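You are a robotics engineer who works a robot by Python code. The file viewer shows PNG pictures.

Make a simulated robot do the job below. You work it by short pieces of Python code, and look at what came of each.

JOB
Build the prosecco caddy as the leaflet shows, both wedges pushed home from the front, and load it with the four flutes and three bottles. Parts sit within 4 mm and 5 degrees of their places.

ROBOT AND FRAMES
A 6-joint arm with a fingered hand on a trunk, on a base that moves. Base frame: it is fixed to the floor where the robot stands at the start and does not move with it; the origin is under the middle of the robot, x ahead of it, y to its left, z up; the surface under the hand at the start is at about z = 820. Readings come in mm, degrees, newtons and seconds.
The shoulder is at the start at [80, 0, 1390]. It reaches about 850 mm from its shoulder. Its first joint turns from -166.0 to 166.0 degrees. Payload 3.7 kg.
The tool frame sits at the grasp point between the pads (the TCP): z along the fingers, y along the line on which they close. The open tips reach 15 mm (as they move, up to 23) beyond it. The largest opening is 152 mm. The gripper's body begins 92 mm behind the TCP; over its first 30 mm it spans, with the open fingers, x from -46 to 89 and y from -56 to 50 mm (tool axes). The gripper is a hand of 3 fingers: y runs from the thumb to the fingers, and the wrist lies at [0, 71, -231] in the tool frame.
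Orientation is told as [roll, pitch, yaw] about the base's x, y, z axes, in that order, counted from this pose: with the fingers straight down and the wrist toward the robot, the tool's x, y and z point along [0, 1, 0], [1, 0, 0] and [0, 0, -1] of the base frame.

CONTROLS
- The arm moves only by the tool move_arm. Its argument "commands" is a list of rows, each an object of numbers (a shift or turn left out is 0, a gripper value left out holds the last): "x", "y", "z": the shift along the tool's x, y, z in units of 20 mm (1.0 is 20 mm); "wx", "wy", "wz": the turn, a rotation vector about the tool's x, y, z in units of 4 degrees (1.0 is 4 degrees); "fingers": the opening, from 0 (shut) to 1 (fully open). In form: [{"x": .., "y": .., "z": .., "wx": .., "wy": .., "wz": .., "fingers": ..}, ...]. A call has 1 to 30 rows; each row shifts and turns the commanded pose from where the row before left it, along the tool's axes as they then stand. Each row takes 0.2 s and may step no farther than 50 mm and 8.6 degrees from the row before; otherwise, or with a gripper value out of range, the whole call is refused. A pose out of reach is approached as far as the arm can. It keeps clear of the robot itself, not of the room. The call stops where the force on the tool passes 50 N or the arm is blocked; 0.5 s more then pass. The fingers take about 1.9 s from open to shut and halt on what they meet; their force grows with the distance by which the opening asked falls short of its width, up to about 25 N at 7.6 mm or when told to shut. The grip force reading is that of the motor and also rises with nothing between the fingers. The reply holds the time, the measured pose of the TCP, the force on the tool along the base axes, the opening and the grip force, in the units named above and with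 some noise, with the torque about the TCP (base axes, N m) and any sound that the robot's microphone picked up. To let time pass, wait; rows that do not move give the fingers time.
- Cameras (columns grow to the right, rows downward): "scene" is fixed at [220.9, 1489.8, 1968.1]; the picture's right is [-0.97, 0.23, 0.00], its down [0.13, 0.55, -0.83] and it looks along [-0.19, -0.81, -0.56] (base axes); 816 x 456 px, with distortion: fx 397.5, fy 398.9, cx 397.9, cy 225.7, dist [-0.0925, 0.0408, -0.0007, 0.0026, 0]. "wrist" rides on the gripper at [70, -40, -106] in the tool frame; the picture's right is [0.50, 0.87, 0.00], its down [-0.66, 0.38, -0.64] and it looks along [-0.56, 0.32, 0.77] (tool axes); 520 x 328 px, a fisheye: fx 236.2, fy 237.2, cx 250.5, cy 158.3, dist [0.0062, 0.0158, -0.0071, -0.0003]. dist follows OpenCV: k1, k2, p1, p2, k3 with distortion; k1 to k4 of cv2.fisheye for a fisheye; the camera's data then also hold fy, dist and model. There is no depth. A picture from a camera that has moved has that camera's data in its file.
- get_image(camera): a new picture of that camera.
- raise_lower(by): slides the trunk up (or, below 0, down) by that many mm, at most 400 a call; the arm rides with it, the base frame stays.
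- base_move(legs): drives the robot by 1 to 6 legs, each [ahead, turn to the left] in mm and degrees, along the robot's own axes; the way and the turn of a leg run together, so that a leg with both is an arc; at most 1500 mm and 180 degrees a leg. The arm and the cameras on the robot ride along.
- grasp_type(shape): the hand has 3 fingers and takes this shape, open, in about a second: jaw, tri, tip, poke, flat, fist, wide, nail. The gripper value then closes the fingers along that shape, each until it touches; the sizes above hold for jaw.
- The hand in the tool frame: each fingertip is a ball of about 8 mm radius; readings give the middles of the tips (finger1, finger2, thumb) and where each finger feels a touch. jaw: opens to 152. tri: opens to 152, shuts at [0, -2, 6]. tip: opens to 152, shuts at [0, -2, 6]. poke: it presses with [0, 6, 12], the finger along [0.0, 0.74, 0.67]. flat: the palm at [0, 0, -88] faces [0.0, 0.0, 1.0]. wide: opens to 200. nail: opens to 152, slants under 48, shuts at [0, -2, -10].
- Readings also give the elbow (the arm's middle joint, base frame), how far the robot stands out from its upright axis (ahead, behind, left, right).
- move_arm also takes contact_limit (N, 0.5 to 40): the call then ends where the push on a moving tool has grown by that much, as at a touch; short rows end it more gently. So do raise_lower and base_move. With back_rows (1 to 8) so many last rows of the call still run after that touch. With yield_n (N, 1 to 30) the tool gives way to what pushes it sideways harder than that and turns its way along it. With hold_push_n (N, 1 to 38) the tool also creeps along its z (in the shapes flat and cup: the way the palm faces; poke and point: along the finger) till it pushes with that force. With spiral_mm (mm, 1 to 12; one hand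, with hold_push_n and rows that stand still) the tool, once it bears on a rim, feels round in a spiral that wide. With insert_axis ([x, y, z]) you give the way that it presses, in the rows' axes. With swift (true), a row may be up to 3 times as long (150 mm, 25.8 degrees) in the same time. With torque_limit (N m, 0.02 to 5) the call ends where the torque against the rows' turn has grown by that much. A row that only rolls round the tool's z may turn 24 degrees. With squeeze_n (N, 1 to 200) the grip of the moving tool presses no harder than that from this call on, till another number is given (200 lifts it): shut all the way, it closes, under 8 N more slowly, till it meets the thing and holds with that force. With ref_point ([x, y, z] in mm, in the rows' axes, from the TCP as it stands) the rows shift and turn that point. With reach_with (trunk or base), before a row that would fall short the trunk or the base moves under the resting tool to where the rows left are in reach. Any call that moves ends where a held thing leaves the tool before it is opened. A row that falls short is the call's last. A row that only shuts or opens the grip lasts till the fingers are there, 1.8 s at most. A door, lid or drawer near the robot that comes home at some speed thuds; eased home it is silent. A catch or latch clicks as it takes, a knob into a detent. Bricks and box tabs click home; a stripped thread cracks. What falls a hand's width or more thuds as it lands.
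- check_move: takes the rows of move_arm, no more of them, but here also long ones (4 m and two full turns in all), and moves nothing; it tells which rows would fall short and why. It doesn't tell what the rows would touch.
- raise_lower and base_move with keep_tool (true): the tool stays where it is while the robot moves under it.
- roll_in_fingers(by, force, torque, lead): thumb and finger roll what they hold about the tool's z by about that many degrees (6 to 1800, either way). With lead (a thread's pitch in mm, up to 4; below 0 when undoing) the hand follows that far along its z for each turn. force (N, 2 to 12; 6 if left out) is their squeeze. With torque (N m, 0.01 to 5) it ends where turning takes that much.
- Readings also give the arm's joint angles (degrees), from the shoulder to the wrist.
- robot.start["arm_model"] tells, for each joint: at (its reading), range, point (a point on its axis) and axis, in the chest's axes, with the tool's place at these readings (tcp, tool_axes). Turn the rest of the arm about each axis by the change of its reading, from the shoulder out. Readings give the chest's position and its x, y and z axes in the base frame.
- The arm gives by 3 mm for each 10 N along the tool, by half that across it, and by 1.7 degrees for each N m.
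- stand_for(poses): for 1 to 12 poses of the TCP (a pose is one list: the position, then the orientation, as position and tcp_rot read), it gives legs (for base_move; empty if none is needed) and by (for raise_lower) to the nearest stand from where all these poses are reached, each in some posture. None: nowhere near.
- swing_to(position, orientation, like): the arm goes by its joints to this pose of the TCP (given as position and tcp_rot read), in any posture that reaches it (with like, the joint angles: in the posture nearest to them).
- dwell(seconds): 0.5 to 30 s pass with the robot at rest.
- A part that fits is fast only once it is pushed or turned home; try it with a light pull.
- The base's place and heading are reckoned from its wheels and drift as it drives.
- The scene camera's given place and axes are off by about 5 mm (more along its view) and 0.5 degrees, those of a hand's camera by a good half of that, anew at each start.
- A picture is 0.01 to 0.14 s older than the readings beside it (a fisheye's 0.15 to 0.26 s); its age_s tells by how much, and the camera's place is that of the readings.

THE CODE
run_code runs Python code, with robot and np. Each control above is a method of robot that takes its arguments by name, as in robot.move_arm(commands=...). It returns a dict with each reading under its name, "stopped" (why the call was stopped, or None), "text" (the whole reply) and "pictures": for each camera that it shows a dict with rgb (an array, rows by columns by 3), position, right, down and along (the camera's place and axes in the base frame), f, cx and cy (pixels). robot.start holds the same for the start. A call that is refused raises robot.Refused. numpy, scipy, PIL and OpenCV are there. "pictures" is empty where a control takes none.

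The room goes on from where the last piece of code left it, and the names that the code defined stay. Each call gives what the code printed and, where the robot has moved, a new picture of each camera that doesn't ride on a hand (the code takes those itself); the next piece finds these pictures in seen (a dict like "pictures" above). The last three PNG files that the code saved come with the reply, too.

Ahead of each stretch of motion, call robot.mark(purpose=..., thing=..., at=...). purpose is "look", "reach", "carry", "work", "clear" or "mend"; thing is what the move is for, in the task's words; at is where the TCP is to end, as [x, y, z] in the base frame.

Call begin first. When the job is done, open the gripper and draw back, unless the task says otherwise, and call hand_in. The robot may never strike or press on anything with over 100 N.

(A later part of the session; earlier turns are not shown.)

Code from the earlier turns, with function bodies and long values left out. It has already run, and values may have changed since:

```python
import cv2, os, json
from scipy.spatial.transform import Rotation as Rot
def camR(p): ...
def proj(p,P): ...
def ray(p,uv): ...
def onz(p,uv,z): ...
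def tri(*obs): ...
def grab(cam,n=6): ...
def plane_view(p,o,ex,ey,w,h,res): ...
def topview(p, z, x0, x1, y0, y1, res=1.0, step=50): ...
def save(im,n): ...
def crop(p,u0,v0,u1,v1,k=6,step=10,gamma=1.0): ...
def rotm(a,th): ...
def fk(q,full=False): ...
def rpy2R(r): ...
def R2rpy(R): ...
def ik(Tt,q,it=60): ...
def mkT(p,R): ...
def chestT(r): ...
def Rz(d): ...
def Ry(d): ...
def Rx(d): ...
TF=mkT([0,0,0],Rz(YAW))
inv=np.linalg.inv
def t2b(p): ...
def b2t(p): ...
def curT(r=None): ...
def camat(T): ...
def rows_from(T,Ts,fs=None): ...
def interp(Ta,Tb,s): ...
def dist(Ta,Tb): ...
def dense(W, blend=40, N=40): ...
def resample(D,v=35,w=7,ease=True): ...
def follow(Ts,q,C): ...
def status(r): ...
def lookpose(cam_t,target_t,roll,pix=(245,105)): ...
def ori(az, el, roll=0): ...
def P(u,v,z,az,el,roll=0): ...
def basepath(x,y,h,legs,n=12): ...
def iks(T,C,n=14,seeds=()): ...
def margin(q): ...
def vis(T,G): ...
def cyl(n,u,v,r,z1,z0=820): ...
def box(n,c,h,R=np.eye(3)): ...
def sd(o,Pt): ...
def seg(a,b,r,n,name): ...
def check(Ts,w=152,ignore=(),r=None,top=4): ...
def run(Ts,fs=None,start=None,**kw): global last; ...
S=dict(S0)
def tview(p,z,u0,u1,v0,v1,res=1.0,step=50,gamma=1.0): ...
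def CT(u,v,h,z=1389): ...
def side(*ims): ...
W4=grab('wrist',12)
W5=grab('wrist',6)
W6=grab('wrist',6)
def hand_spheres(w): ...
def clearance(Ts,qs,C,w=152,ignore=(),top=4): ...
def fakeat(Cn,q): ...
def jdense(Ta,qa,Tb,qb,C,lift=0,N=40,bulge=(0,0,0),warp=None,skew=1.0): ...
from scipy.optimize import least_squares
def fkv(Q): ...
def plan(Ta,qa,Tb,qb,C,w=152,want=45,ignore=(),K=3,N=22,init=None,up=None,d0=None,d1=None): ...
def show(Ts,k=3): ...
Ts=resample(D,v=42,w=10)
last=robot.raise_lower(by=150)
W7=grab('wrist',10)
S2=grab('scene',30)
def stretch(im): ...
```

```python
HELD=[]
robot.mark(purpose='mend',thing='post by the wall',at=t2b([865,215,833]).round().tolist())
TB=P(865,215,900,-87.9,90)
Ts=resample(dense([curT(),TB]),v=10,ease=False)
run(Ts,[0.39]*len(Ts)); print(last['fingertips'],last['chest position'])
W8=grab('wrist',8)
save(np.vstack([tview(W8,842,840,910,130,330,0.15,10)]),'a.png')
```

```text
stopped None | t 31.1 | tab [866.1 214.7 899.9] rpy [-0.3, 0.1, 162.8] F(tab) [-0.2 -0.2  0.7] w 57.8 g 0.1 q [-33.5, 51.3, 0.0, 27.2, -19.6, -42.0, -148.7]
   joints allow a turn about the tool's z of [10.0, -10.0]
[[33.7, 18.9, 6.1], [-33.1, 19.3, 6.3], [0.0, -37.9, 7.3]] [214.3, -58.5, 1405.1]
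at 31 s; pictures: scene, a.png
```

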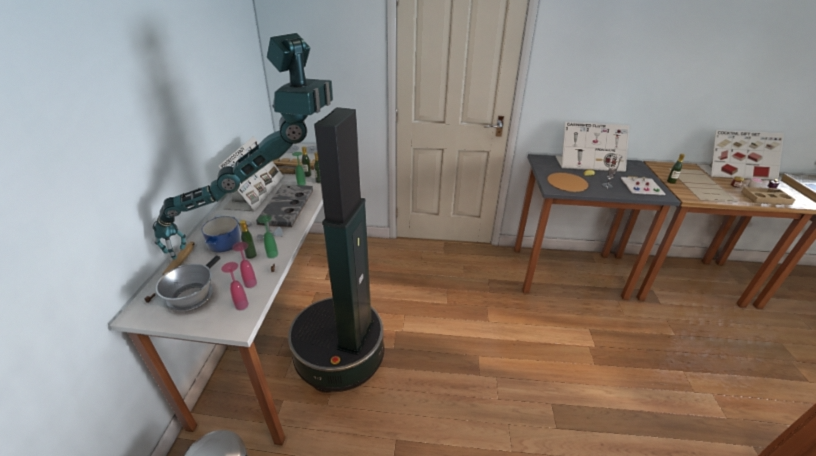

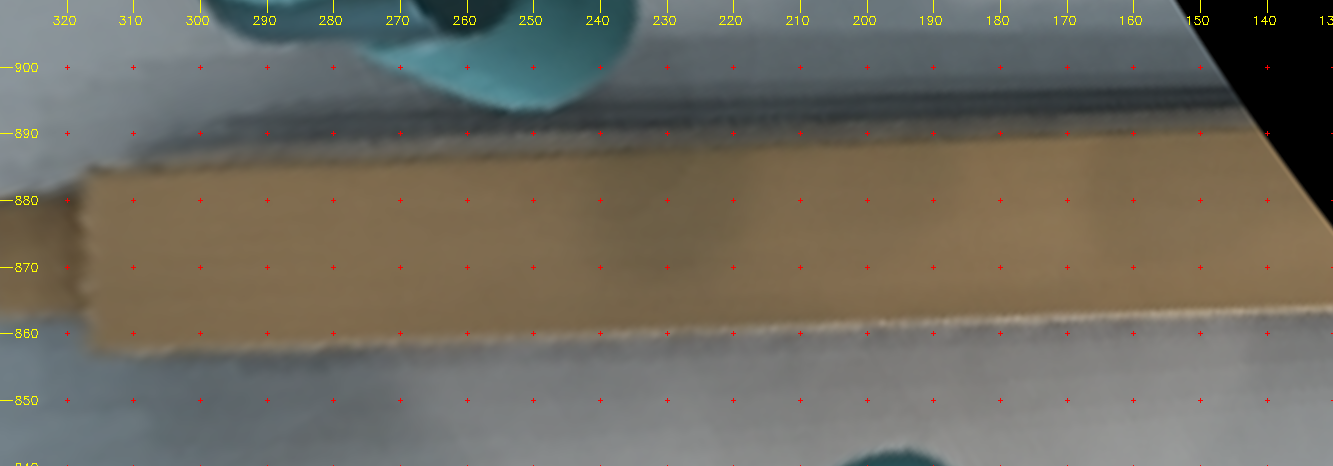

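```python
last=robot.raise_lower(by=-77,contact_limit=3); status(last); print(last['fingertips'])
W9=grab('wrist',6)
save(cv2.resize(W9['rgb'],None,fx=3,fy=3,interpolation=cv2.INTER_CUBIC),'w.png')
```

```text
stopped the force on the tool changed by as much as was asked; the commanded pose is now the measured one | t 35.6 | tab [865.3 214.5 837.1] rpy [-0.2, 0.0, 162.8] F(tab) [ 0.3 -0.1 -0.3] w 58.6 g 0.1 q [-33.6, 51.3, 0.0, 27.3, -19.7, -42.3, -148.8]
   touch [[34.2, 16.9, 15.8], None, None]
[[33.7, 18.9, 6.1], [-33.1, 19.3, 6.3], [0.0, -37.9, 7.3]]
at 36 s; pictures: scene, w.png
```

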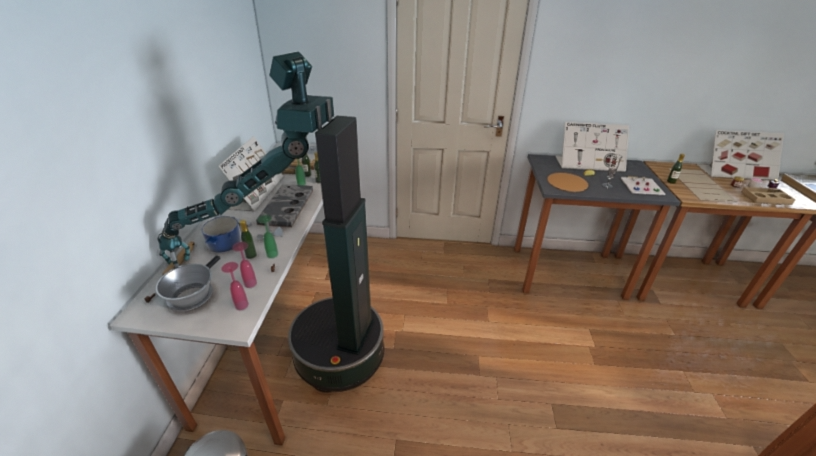

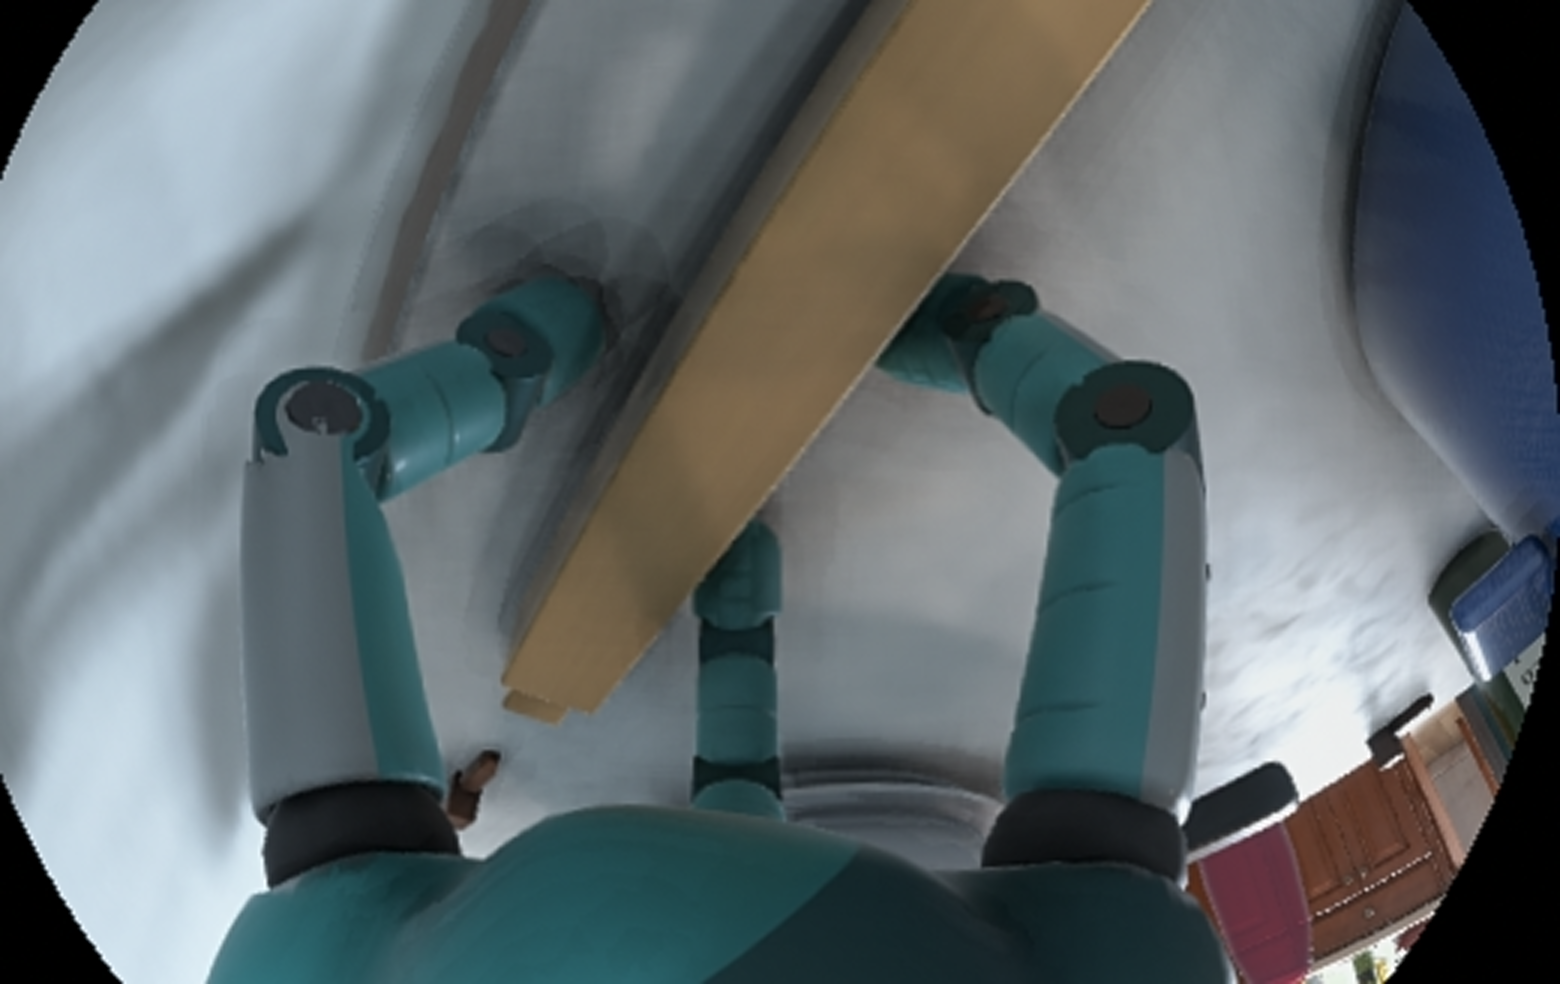

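```python
last=robot.move_arm(commands=[{'z':-3.2/20,'fingers':0.30},{'fingers':0.21},{},{},{}],squeeze_n=9); status(last); print(last['fingertips'])
W10=grab('wrist',6)
save(cv2.resize(W10['rgb'],None,fx=3,fy=3,interpolation=cv2.INTER_CUBIC),'w.png')
save(np.vstack([tview(W9,847,840,910,130,350,0.15,10),tview(W10,847,840,910,130,350,0.15,10)]),'a.png')
```

```text
stopped None | t 37.3 | tab [866.5 215.9 839.5] rpy [-0.3, 0.1, 162.8] F(tab) [ 0.1 -0.2  0.4] w 35.2 g 8.9 q [-33.6, 50.5, 0.0, 29.7, -19.0, -43.7, -149.5]
   mean force [-0.53, -0.14, 0.14]
   touch [[19.5, 4.7, 4.7], [-19.6, 6.5, 5.1], [-0.1, -22.0, 7.3]]
   joints allow a turn about the tool's z of [10.0, -10.0]
[[19.9, 10.7, 4.6], [-19.5, 11.6, 5.2], [0.1, -28.3, 7.4]]
at 37 s; pictures: scene, w.png, a.png
```

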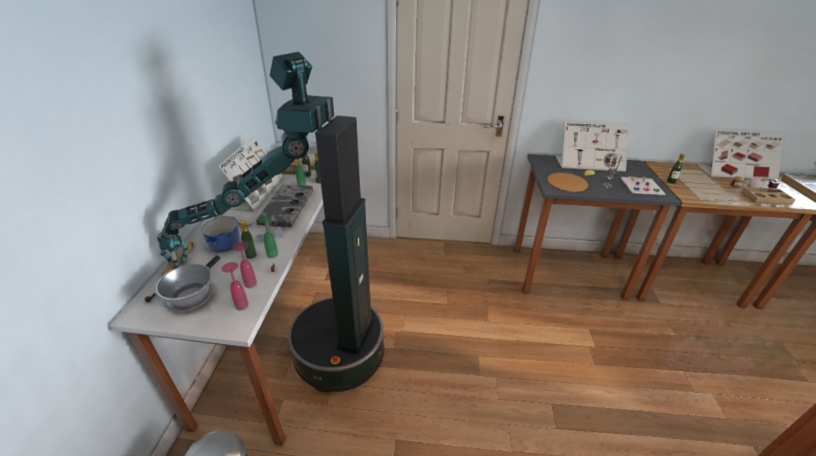

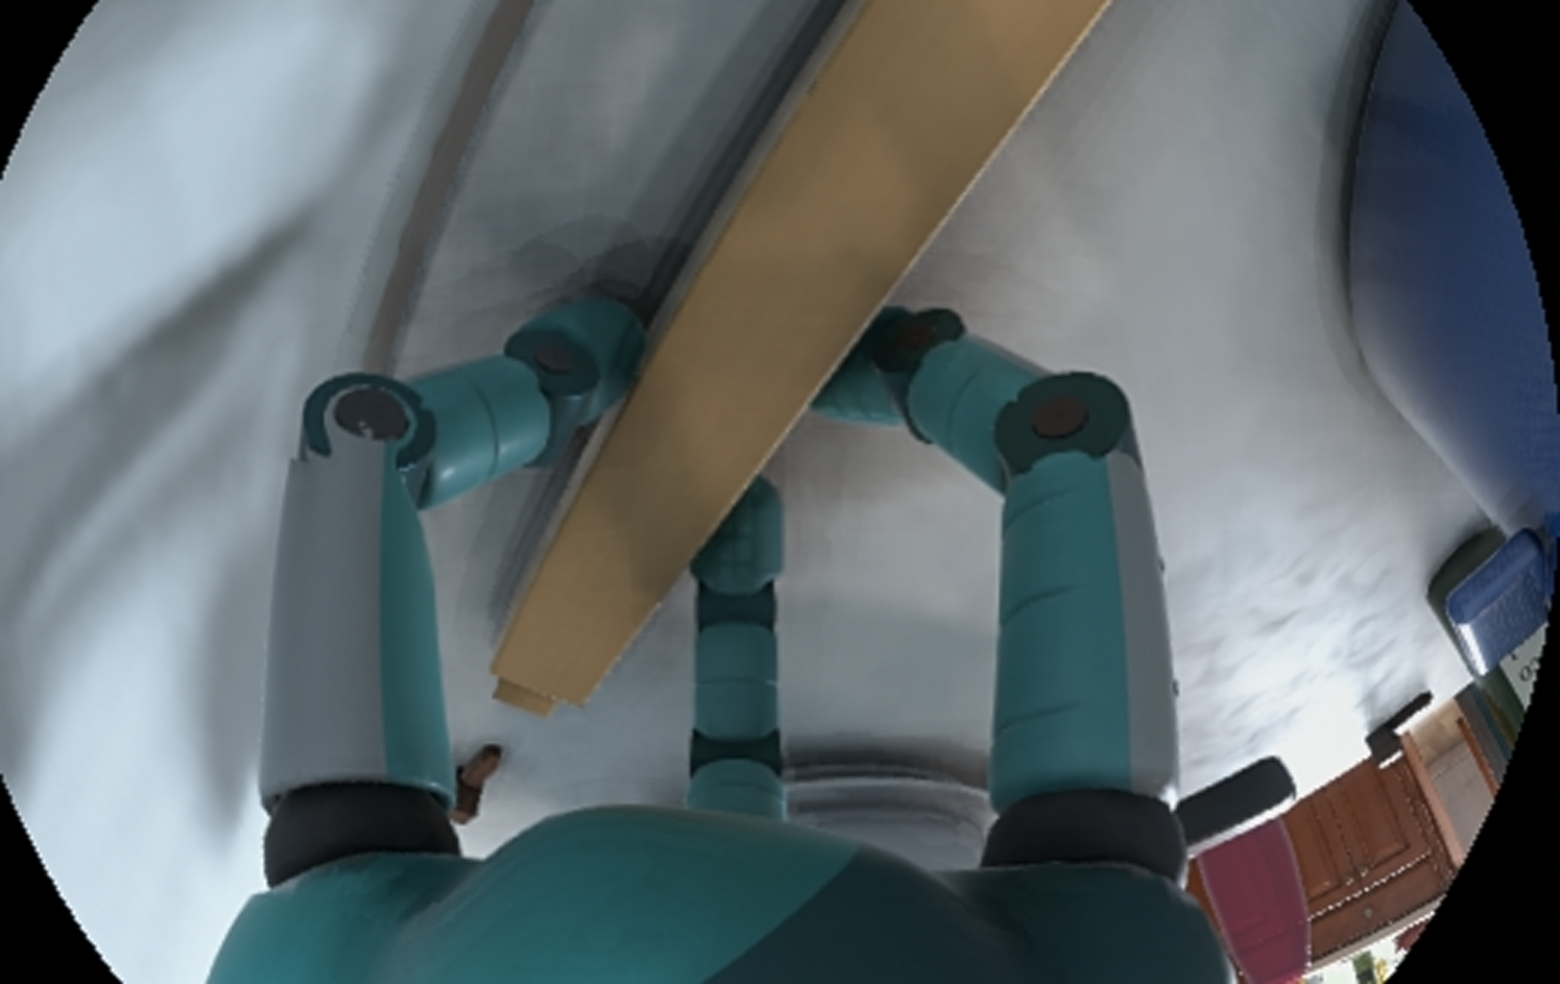

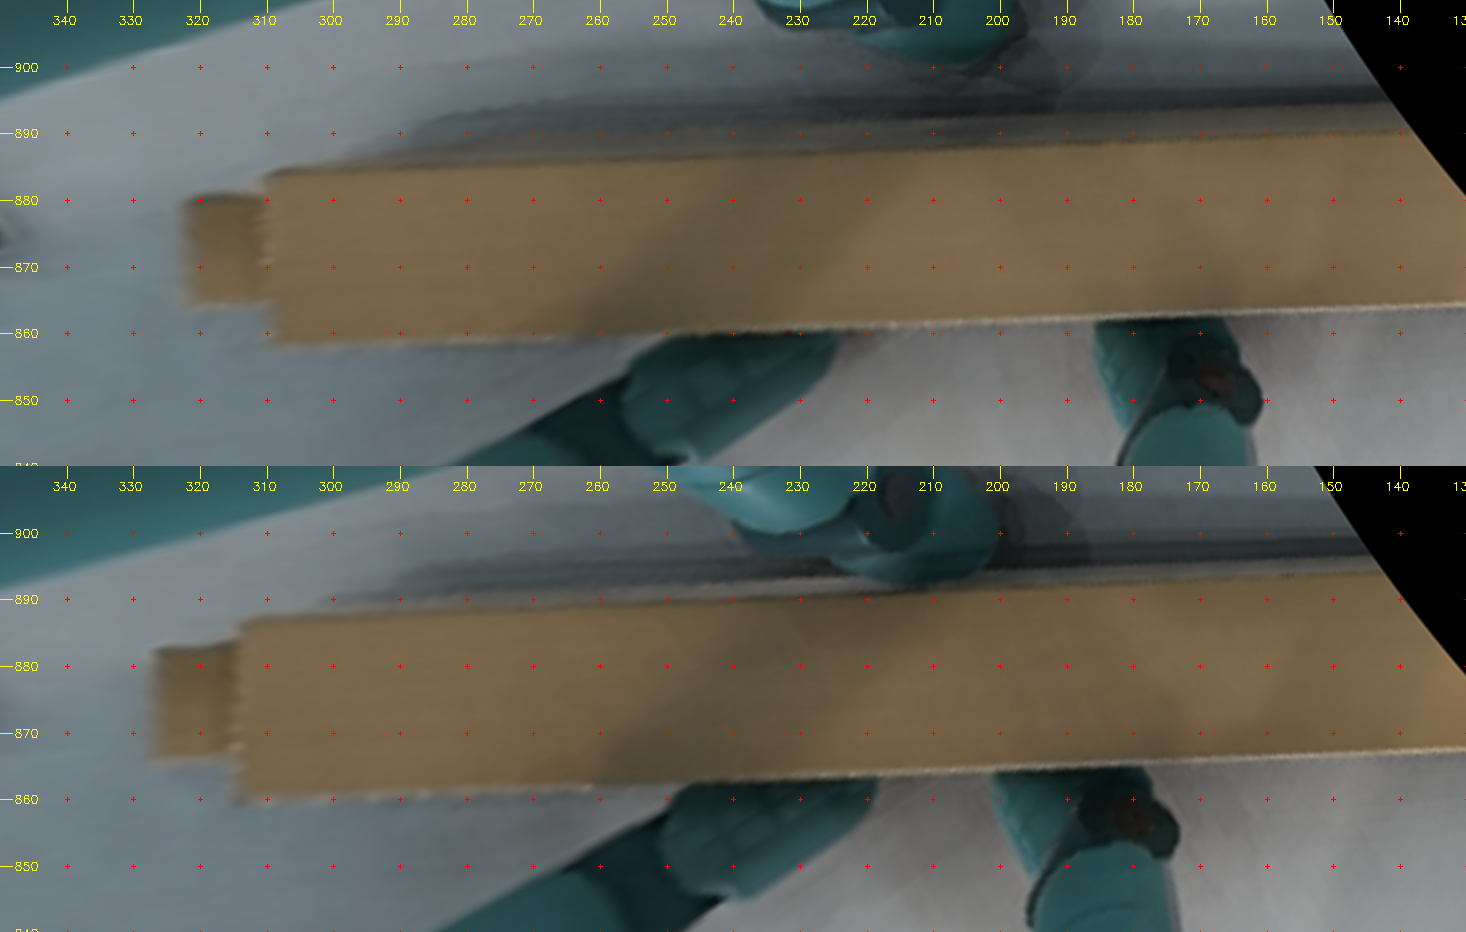

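```python
HELD=seg([-110,-9,6],[150,-9,6],16,12,'post')
C=chestT(last); q0=np.array(last['joint angles']); u0,v0,zc=b2t(C[:3,3]); print(u0,v0,zc)
for st in [(u0,v0,-10.5,zc),(u0,v0,-90,zc),(u0,v0-100,-90,zc),(210,-520,-20,zc)]:
    Cn=CT(*st); print('stand',np.round(st))
    for par in [(572,-495,940,-90,0),(572,-480,1020,-90,0),(590,-380,1030,-100,0),(600,-300,1030,-90,0)]:
        for s_ in iks(P(*par),Cn,n=12): print('  ',par,s_.round(0),margin(s_).round(0),clearance([P(*par)],[s_],Cn,35,top=2,ignore=('table','board')))
```

```text
222.22429767393083 16.23611786506153 1339.0999999999997
stand [ 222.   16.  -10. 1339.]
   (572, -495, 940, -90, 0) [ 43.   7.   0.  76. 155.  -7. -65.] 9.0 [('fluteGR', (62, 'post', 0)), ('column', (81, 'upper', 0))]
   (572, -495, 940, -90, 0) [ 43.   7.   0.  76. -25.   7. 115.] 48.0 [('fluteGR', (62, 'post', 0)), ('column', (81, 'upper', 0))]
   (572, -480, 1020, -90, 0) [ 41.   4.   0.  98.   7. -12.  83.] 49.0 [('fluteGR', (76, 'post', 0)), ('column', (81, 'upper', 0))]
   (590, -380, 1030, -100, 0) [ 18.  -0.   0. 105. -67. -34. 153.] 19.0 [('fluteGL', (79, 'elbow', 0)), ('column', (81, 'upper', 0))]
   (590, -380, 1030, -100, 0) [ 18.  -0.   0. 105. 113.  34. -27.] 21.0 [('fluteGL', (79, 'elbow', 0)), ('column', (81, 'upper', 0))]
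   (600, -300, 1030, -90, 0) [  7. -10.   0. 114. -68. -36. 154.] 18.0 [('fluteGL', (13, 'wrist', 0)), ('column', (58, 'upper', 0))]
   (600, -300, 1030, -90, 0) [  7. -10.   0. 114. 112.  36. -26.] 19.0 [('fluteGL', (13, 'wrist', 0)), ('column', (58, 'upper', 0))]
stand [ 222.   16.  -90. 1339.]
   (572, -495, 940, -90, 0) [-54.   9.   0.  74.  64.  16.  27.] 39.0 [('fluteGR', (62, 'post', 0)), ('column', (81, 'upper', 0))]
   (572, -495, 940, -90, 0) [ -54.    9.    0.   74. -116.  -16. -153.] 19.0 [('fluteGR', (62, 'post', 0)), ('column', (81, 'upper', 0))]
   (572, -480, 1020, -90, 0) [-56.   6.   0.  95. 124.  20. -35.] 35.0 [('fluteGR', (76, 'post', 0)), ('column', (81, 'upper', 0))]
   (572, -480, 1020, -90, 0) [-56.   6.   0.  95. -56. -20. 145.] 27.0 [('fluteGR', (76, 'post', 0)), ('column', (81, 'upper', 0))]
   (590, -380, 1030, -100, 0) [-77.   8.   0.  95. -78. -48. 163.] 9.0 [('fluteGL', (80, 'wrist', 0)), ('column', (81, 'upper', 0))]
   (590, -380, 1030, -100, 0) [-77.   8.   0.  95. 102.  48. -17.] 7.0 [('fluteGL', (80, 'wrist', 0)), ('column', (81, 'upper', 0))]
   (600, -300, 1030, -90, 0) [-89.   2.   0. 103. -78. -50. 161.] 11.0 [('fluteGL', (13, 'wrist', 0)), ('bottleL', (74, 'wrist', 0))]
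   (600, -300, 1030, -90, 0) [-89.   2.   0. 103. 102.  50. -19.] 5.0 [('fluteGL', (13, 'wrist', 0)), ('bottleL', (74, 'wrist', 0))]
stand [ 222.  -84.  -90. 1339.]
   (572, -495, 940, -90, 0) [-70.   1.   0.  84.  81.  31.  10.] 24.0 [('fluteGR', (62, 'post', 0)), ('column', (81, 'upper', 0))]
   (572, -495, 940, -90, 0) [ -70.    1.    0.   84.  -99.  -31. -170.] 2.0 [('fluteGR', (62, 'post', 0)), ('column', (81, 'upper', 0))]
   (572, -480, 1020, -90, 0) [-73.  -1.   0. 104. -71. -35. 158.] 14.0 [('fluteGR', (76, 'post', 0)), ('column', (81, 'upper', 0))]
   (572, -480, 1020, -90, 0) [-73.  -1.   0. 104. 109.  35. -22.] 20.0 [('fluteGR', (76, 'post', 0)), ('column', (81, 'upper', 0))]
   (590, -380, 1030, -100, 0) [-94.   7.   0.  96. -84. -65. 165.] 7.0 [('column', (76, 'upper', 0)), ('fluteGL', (80, 'wrist', 0))]
   (600, -300, 1030, -90, 0) [-107.    4.    0.  100.  -84.  -68.  165.] 7.0 [('fluteGL', (13, 'wrist', 0)), ('column', (51, 'elbow', 0))]
stand [ 210. -520.  -20. 1339.]
   (572, -495, 940, -90, 0) [ -73.   11.    0.   71.  -88. -102. -172.] 0.0 [('fluteGR', (62, 'post', 0)), ('column', (81, 'upper', 0))]
   (572, -480, 1020, -90, 0) [ -74.   12.    0.   88.  -92. -104.  170.] 2.0 [('fluteGR', (76, 'post', 0)), ('column', (81, 'upper', 0))]
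at 37 s; pictures: none, as the robot has not moved
```

```python
def drive_check(Trel,q,C,legs,w,zc=None,top=4):
    Ct=inv(TF)@C; h=np.degrees(np.arctan2(Ct[1,0],Ct[0,0])); best={}
    for (x,y,hh) in basepath(Ct[0,3],Ct[1,3],h,legs,10):
        Cn=CT(x,y,hh,Ct[2,3])
        for n,v in clearance([Cn@Trel],[q],Cn,w,top=20):
            if n not in best or v[0]<best[n][0]: best[n]=(v[0],v[1],round(hh))
        # column to the table edge
        cu=max((inv(TF)@Cn@[a,b,0,1])[0] for a in(-57,-172) for b in(-98,98))
        if 'colU' not in best or 356-cu<best['colU'][0]: best['colU']=(round(356-cu),'',round(hh))
    print('drive end',np.round([x,y,hh]),sorted(best.items(),key=lambda kv:kv[1][0])[:top]); return Cn
Cu=C.copy(); Cu[2,3]+=135; Tu=curT(); Tu[2,3]+=135
Cf=CT(u0-5,v0-100,-93,Cu[2,3])
for z,zc_ in ((1105,Cu[2,3]),(1040,Cu[2,3]),(975,1430),(935,1430),(935,1400)):
    Cn=Cf.copy(); Cn[2,3]=zc_
    print(z,zc_,ik(inv(Cn)@P(572,-495,z,-90,0),[-70,1,0,84,-110,-31,-150]))
qc=np.array([-72,2,0,92,-100,-33,-155.]); Trel=fk(qc); TCf=Cf@Trel
print((inv(TF)@TCf).round(2))
legs=[(0,-82.5),(100,0)]
drive_check(Trel,qc,Cu,legs,35,top=6)
D=plan(Tu,q0,Cu@Trel,qc,Cu,w=35,d0=(0,0,1))
Ts=resample(D,v=30,w=7); qs=check(Ts,w=35,r=fakeat(Cu,q0),top=6); show(Ts)
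```

```text
1105 1474.1 (array([ -73.98255685,    1.43673742,    0.        ,   89.95449277,
        -87.74638055,  -31.00861464, -172.        ]), np.float64(41.07475657221813))
1040 1474.1 (array([ -73.72448527,    4.08924801,    0.        ,   72.18931175,
       -111.77287185,  -33.37710383, -154.44094458]), np.float64(0.03627369586933791))
975 1430 (array([ -73.7234046 ,    5.83045697,    0.        ,   65.00756258,
       -118.92639398,  -35.711753  , -145.76267638]), np.float64(0.0017391016703728617))
935 1430 (array([ -73.72308763,   11.20573794,    0.        ,   47.1903722 ,
       -131.41523496,  -42.93996621, -129.69290372]), np.float64(0.001504249182910527))
935 1400 (array([ -73.72340217,    6.86519219,    0.        ,   61.18907831,
       -122.17633206,  -37.12720636, -141.72464293]), np.float64(0.0037853271630610675))
[[-3.50000e-01 -9.40000e-01 -3.00000e-02  5.63230e+02]
 [-7.00000e-02  6.00000e-02 -1.00000e+00 -5.08400e+02]
 [ 9.40000e-01 -3.40000e-01 -9.00000e-02  1.12151e+03]
 [ 0.00000e+00  0.00000e+00  0.00000e+00  1.00000e+00]]
drive end [217. -84. -93.] [('colU', (27, '', -93)), ('fluteGL', (46, 'wrist', -44)), ('pot', (60, 'post', -44)), ('bottleL', (61, 'wrist', -44)), ('leaflet', (62, 'post', -68)), ('fluteP1', (64, 'wrist', -19))]
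rows 18 ikerr 0.0 margin 7.0 maxdq 6.0 qend [ -72.    2.    0.   92. -100.  -33. -155.] [('wall', (13, 'thumbbase', 0)), ('colander', (45, 'post', 8)), ('pot', (58, 'post', 0)), ('fluteP1', (61, 'wrist', 17)), ('fluteGL', (63, 'elbow', 15)), ('column', (82, 'upper', 17))]
[[865, 216, 980], [844, 222, 1018], [809, 240, 1049], [779, 261, 1066], [750, 281, 1087], [708, 297, 1115]]
at 37 s; pictures: none, as the robot has not moved
```

```python
robot.mark(purpose='carry',thing='post to the right socket',at=t2b([572,-495,935]).round().tolist())
last=robot.raise_lower(by=135); status(last); print(last['fingertips'],last['chest position'])
W11=grab('wrist',6)
save(cv2.resize(W11['rgb'],None,fx=3,fy=3,interpolation=cv2.INTER_CUBIC),'w.png')
```

```text
stopped None | t 39.5 | tab [865.6 215.6 973.6] rpy [-0.3, 0.0, 162.8] F(tab) [ 0.3  0.1 -0.6] w 37.3 g 8.5 q [-33.5, 50.5, 0.0, 29.7, -19.0, -43.7, -149.6]
   touch [[19.9, 6.1, 5.2], [-20.1, 5.8, 4.6], [-0.4, -21.5, 5.4]]
[[20.0, 12.0, 5.0], [-20.1, 12.6, 4.3], [0.1, -28.3, 7.4]] [215.5, -57.5, 1473.4]
at 39 s; pictures: scene, w.png
```

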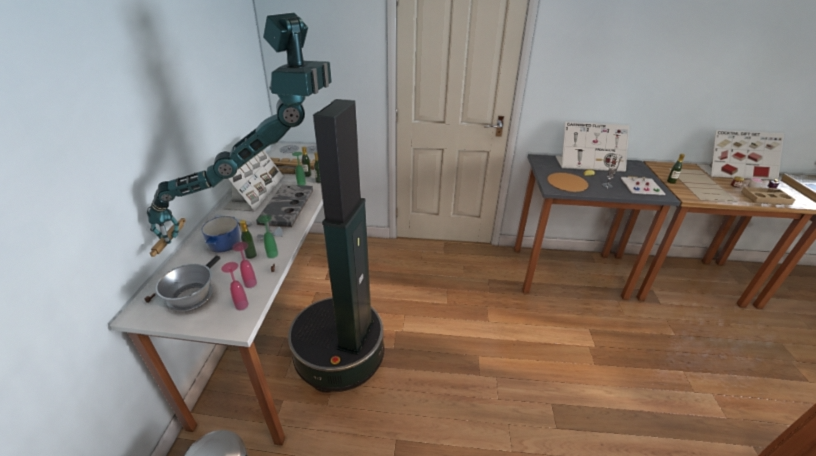

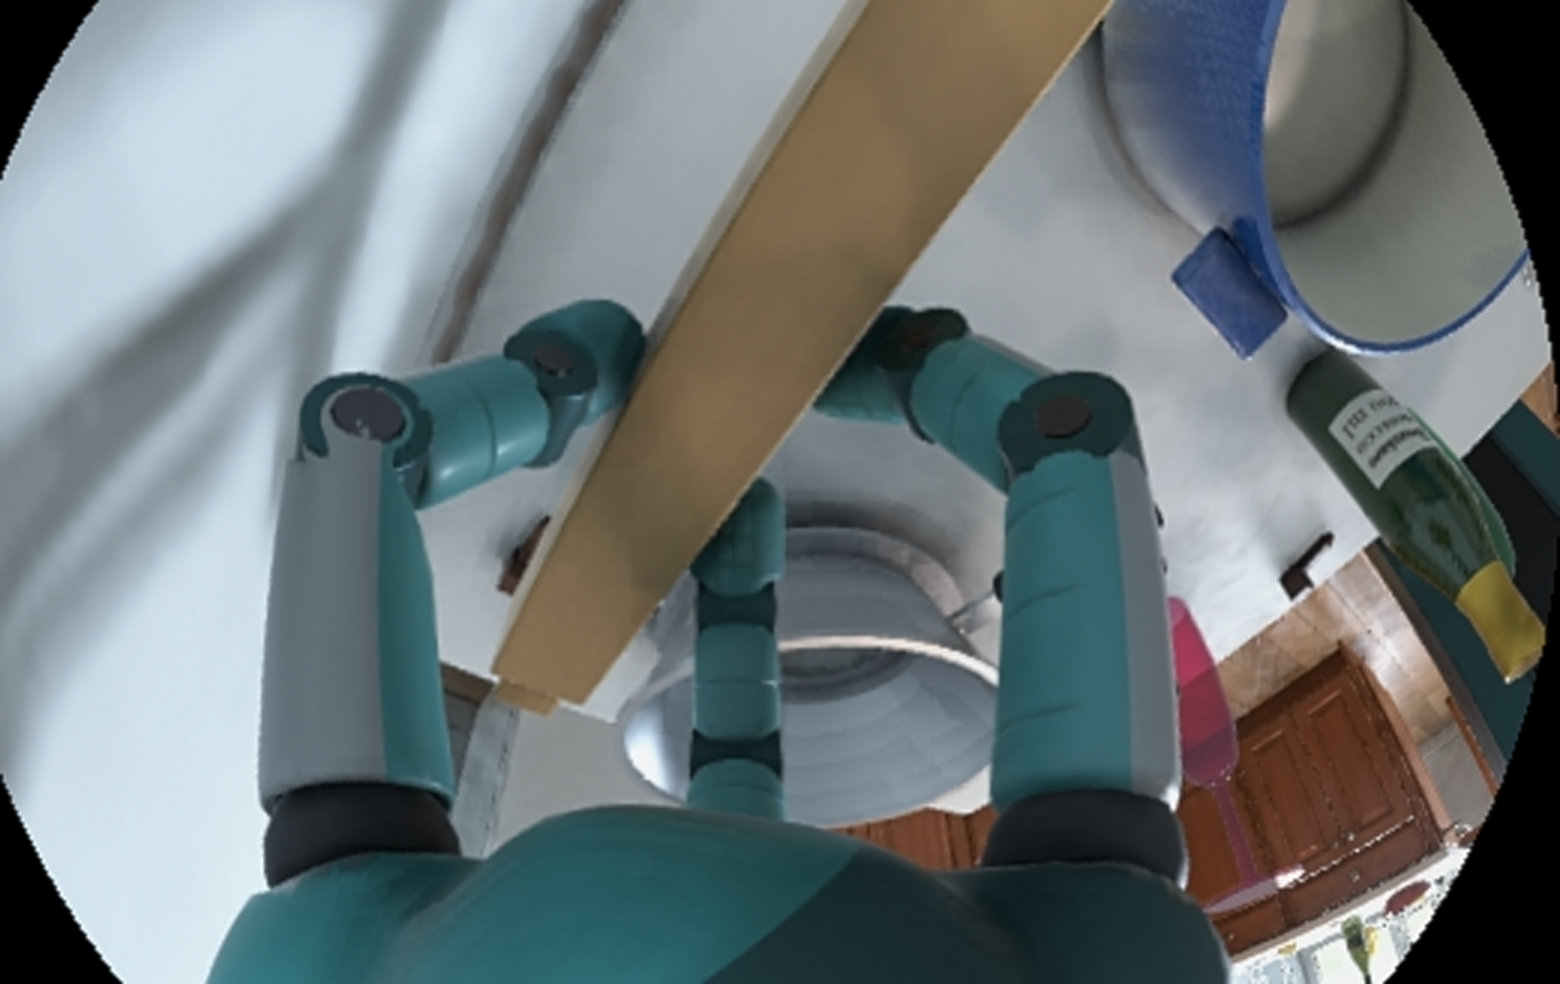

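```python
run(Ts); print(last['fingertips'])
if not last['stopped'] and np.abs(np.array(last['joint angles'])-qc).max()<8:
    last=robot.base_move(legs=[[0,-80.5],[100,0]]); status(last); print(last['fingertips'],last['robot x, y, heading'],b2t(last['chest position']))
W12=grab('wrist',8)
save(cv2.resize(W12['rgb'],None,fx=3,fy=3,interpolation=cv2.INTER_CUBIC),'w.png')
save(tview(W12,842,400,900,-900,-400,0.4,20),'a.png')
```

```text
stopped None | t 43.6 | tab [ 689.6  301.5 1122.8] rpy [84.8, 19.8, -120.6] F(tab) [ 0.2  0.2 -0.6] w 37.4 g 9.0 q [-71.8, 2.1, 0.0, 92.2, -99.7, -33.0, -155.5]
   touch [[19.5, 6.3, 5.0], [-20.5, 5.9, 3.3], [-0.1, -21.8, 6.4]]
   joints allow a turn about the tool's z of [150.0, 0.0]
[[20.0, 12.0, 5.0], [-20.1, 12.6, 4.3], [-0.5, -28.1, 5.4]]
stopped None | t 48.8 | tab [ 566.8 -506.7 1122.4] rpy [84.8, 20.0, 157.4] F(tab) [ 0.6  0.2 -1.4] w 37.1 g 9.3 q [-71.9, 2.2, 0.0, 92.1, -99.6, -33.1, -155.6]
   touch [[19.9, 5.5, 5.2], [-19.4, 5.8, 5.2], [-0.3, -21.8, 6.2]]
[[19.9, 11.1, 5.1], [-20.1, 12.6, 4.3], [-0.5, -28.1, 5.4]] [178.5, -154.3, -112.2] [ 216.46904948  -83.32857024 1473.1       ]
at 49 s; pictures: scene, w.png, a.png
```

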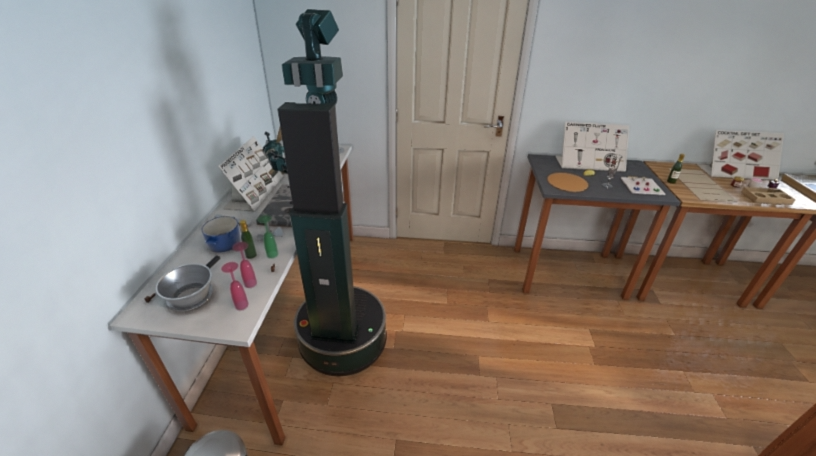

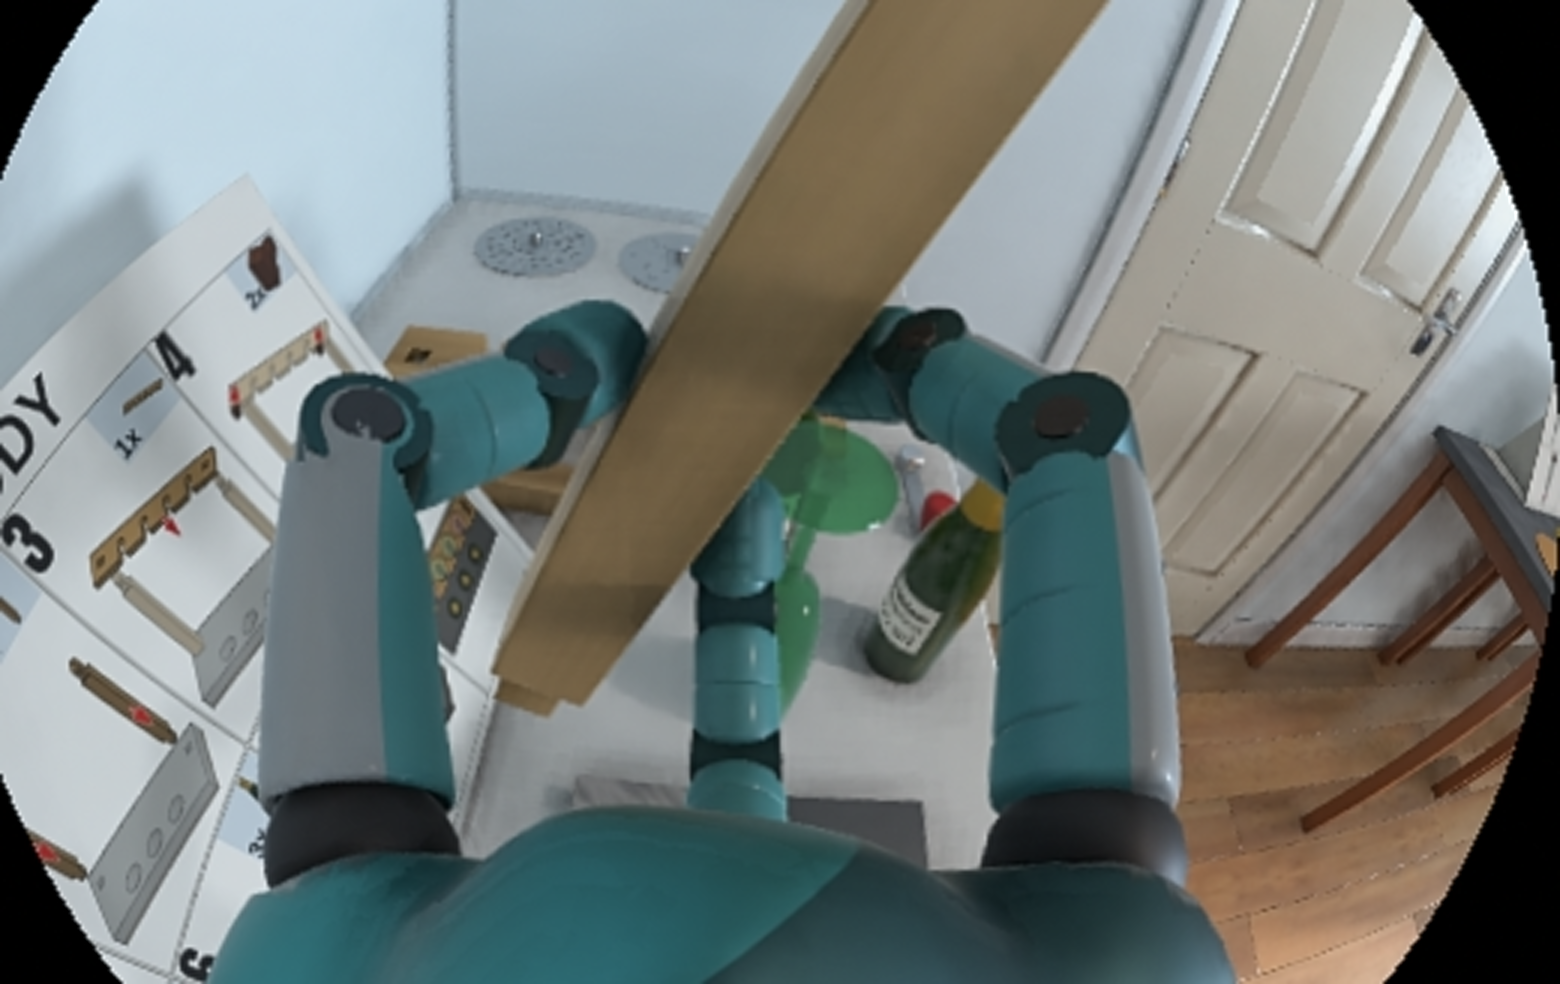

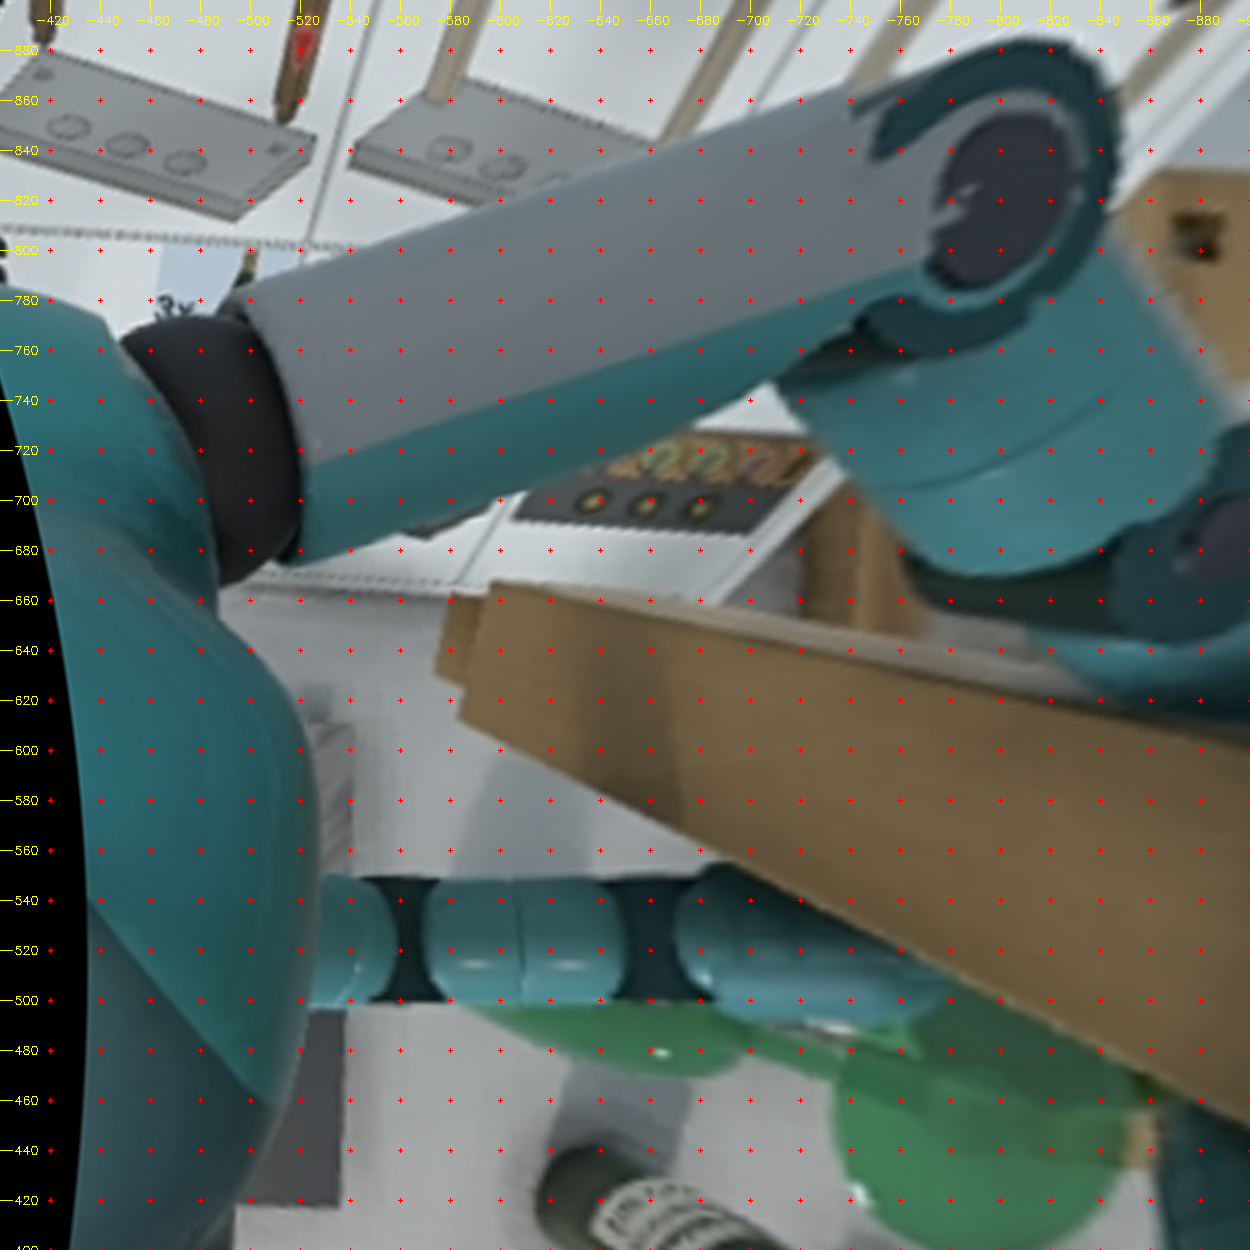

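```python
from scipy.ndimage import map_coordinates, gaussian_filter
def toolcam(W):
    p=camat(np.eye(4)); p['rgb']=W['rgb']; return p
def edge_obs(p,A,B,n=12,R=3.0,thr=3):
    img=p.setdefault('_s',gaussian_filter(p['rgb'].astype(float),(0.5,0.5,0)))
    s=np.linspace(0,1,n); X=A[None]*(1-s[:,None])+B[None]*s[:,None]
    m=proj(p,X); m2=proj(p,X+(B-A)/np.linalg.norm(B-A)*0.5); t=m2-m; t/=np.linalg.norm(t,axis=1)[:,None]; nn=np.c_[-t[:,1],t[:,0]]
    ks=np.arange(-R,R+.01,0.1); out=[]
    for i in range(n):
        if not(3<m[i,0]<img.shape[1]-4 and 3<m[i,1]<img.shape[0]-4): continue
        def smp(k):
            v=0
            for a in (-1,0,1):
                xy=m[i]+k[:,None]*nn[i]+a*t[i]; v=v+np.stack([map_coordinates(img[...,c],[xy[:,1],xy[:,0]],order=1) for c in range(3)],1)
            return v/3
        g=np.linalg.norm(smp(ks+0.6)-smp(ks-0.6),axis=1); j=(g*(1-0.25*(ks/R)**2)).argmax()
        if g[j]>thr and 0<j<len(ks)-1: out.append((s[i],m[i]+ks[j]*nn[i],nn[i]))
    return out
def fit_edges(items,x0,sig,Rs=(4,2.5,1.5,1.5),verbose=True):
    # items: list of (picture, function x -> list of (A,B,n))
    x=np.array(x0,float); x0=np.array(x0,float); sig=np.array(sig,float)
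    for R in Rs:
        ob=[[edge_obs(p,np.array(A,float),np.array(B,float),n,R) for A,B,n in f(x)] for p,f in items]
        def res(x):
            r=[]
            for (p,f),o in zip(items,ob):
                for (A,B,n),oo in zip(f(x),o):
                    if oo:
                        s=np.array([a[0] for a in oo])[:,None]; m=proj(p,np.array(A)*(1-s)+np.array(B)*s)
                        r.append(((m-np.array([a[1] for a in oo]))*np.array([a[2] for a in oo])).sum(1))
            return np.r_[np.concatenate(r)/0.4,(x-x0)/sig]
        o=least_squares(res,x,loss='soft_l1'); x=o.x
    if verbose: print('fit',x.round(2),'sd',np.sqrt(np.diag(np.linalg.inv(o.jac.T@o.jac))).round(2),'rms px',round(float(np.sqrt(np.mean((o.fun[:-len(x)]*0.4)**2))),2),'n',len(o.fun)-len(x))
    return x
def overlay(p,segs,box_=None,k=6,col=(255,0,255),gamma=1.0):
    if box_ is None:
        m=proj(p,np.array([[a[0],a[1]] for a in segs]).reshape(-1,3)); box_=(int(max(0,m[:,0].min()-15)),int(max(0,m[:,1].min()-15)),int(min(p['rgb'].shape[1],m[:,0].max()+15)),int(min(p['rgb'].shape[0],m[:,1].max()+15)))
    im=crop(p,*box_,k,10,gamma).copy()
    for a in segs:
        s=np.linspace(0,1,14)[:,None]; m=(proj(p,np.array(a[0])*(1-s)+np.array(a[1])*s)-box_[:2]+0.5)*k
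        for q in m: cv2.circle(im,(int(round(q[0])),int(round(q[1]))),1,col,-1)
    return im
def postT(x): return mkT([x[0],x[1],x[2]],Rot.from_euler('xyz',x[3:6],degrees=True).as_matrix())   # origin at the lower shoulder, x up the post
def post_edges(x):
    T=postT(x); h=13; t=x[6]/2; L=x[7]; f=lambda *a:(T@np.r_[a,1])[:3]
    return [(f(3,-h,-h),f(175,-h,-h),24),(f(3,h,-h),f(175,h,-h),24),(f(125,-h,h),f(190,-h,h),8),(f(15,-h,h),f(70,-h,h),8),
            (f(0,8,-h),f(0,12,-h),3),(f(0,-10,-h),f(0,4,-h),4),(f(-L,-t+2,-t),f(-L,t-2,-t),6),(f(-L+2,t,-t),f(-10,t,-t),4),(f(-L+2,-t,-t),f(-10,-t,-t),3)]
pc=toolcam(W12)
xp=fit_edges([(pc,post_edges)],[-98,-8.5,5.5,4,0,0,17.5,21.5],[5,3,3,6,3,3,1,2])
xp11=fit_edges([(toolcam(W11),post_edges)],[-98,-8.5,5.5,4,0,0,17.5,21.5],[5,3,3,6,3,3,1,2])
save(overlay(pc,post_edges(xp),(150,0,380,250),5),'a.png')
print(b2t(onz(W12,[(191,259),(307.7,267.3)],842)))
save(crop(W12,170,245,320,295,9),'b.png')
```

```text
fit [-9.471e+01 -9.380e+00  5.550e+00 -7.220e+00 -2.000e-02 -1.500e-01
  1.683e+01  2.050e+01] sd [1.1  0.21 0.64 0.32 0.4  0.13 0.33 0.71] rms px 0.44 n 74
fit [-89.78 -11.83   2.25  -2.57  -3.39   1.46  16.99  17.09] sd [1.14 0.23 0.71 0.41 0.49 0.17 0.3  0.55] rms px 0.48 n 64
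[[ 611.42189757 -539.05878934  842.        ]
 [ 415.48306087 -534.35885942  842.        ]]
at 49 s; pictures: a.png, b.png
```

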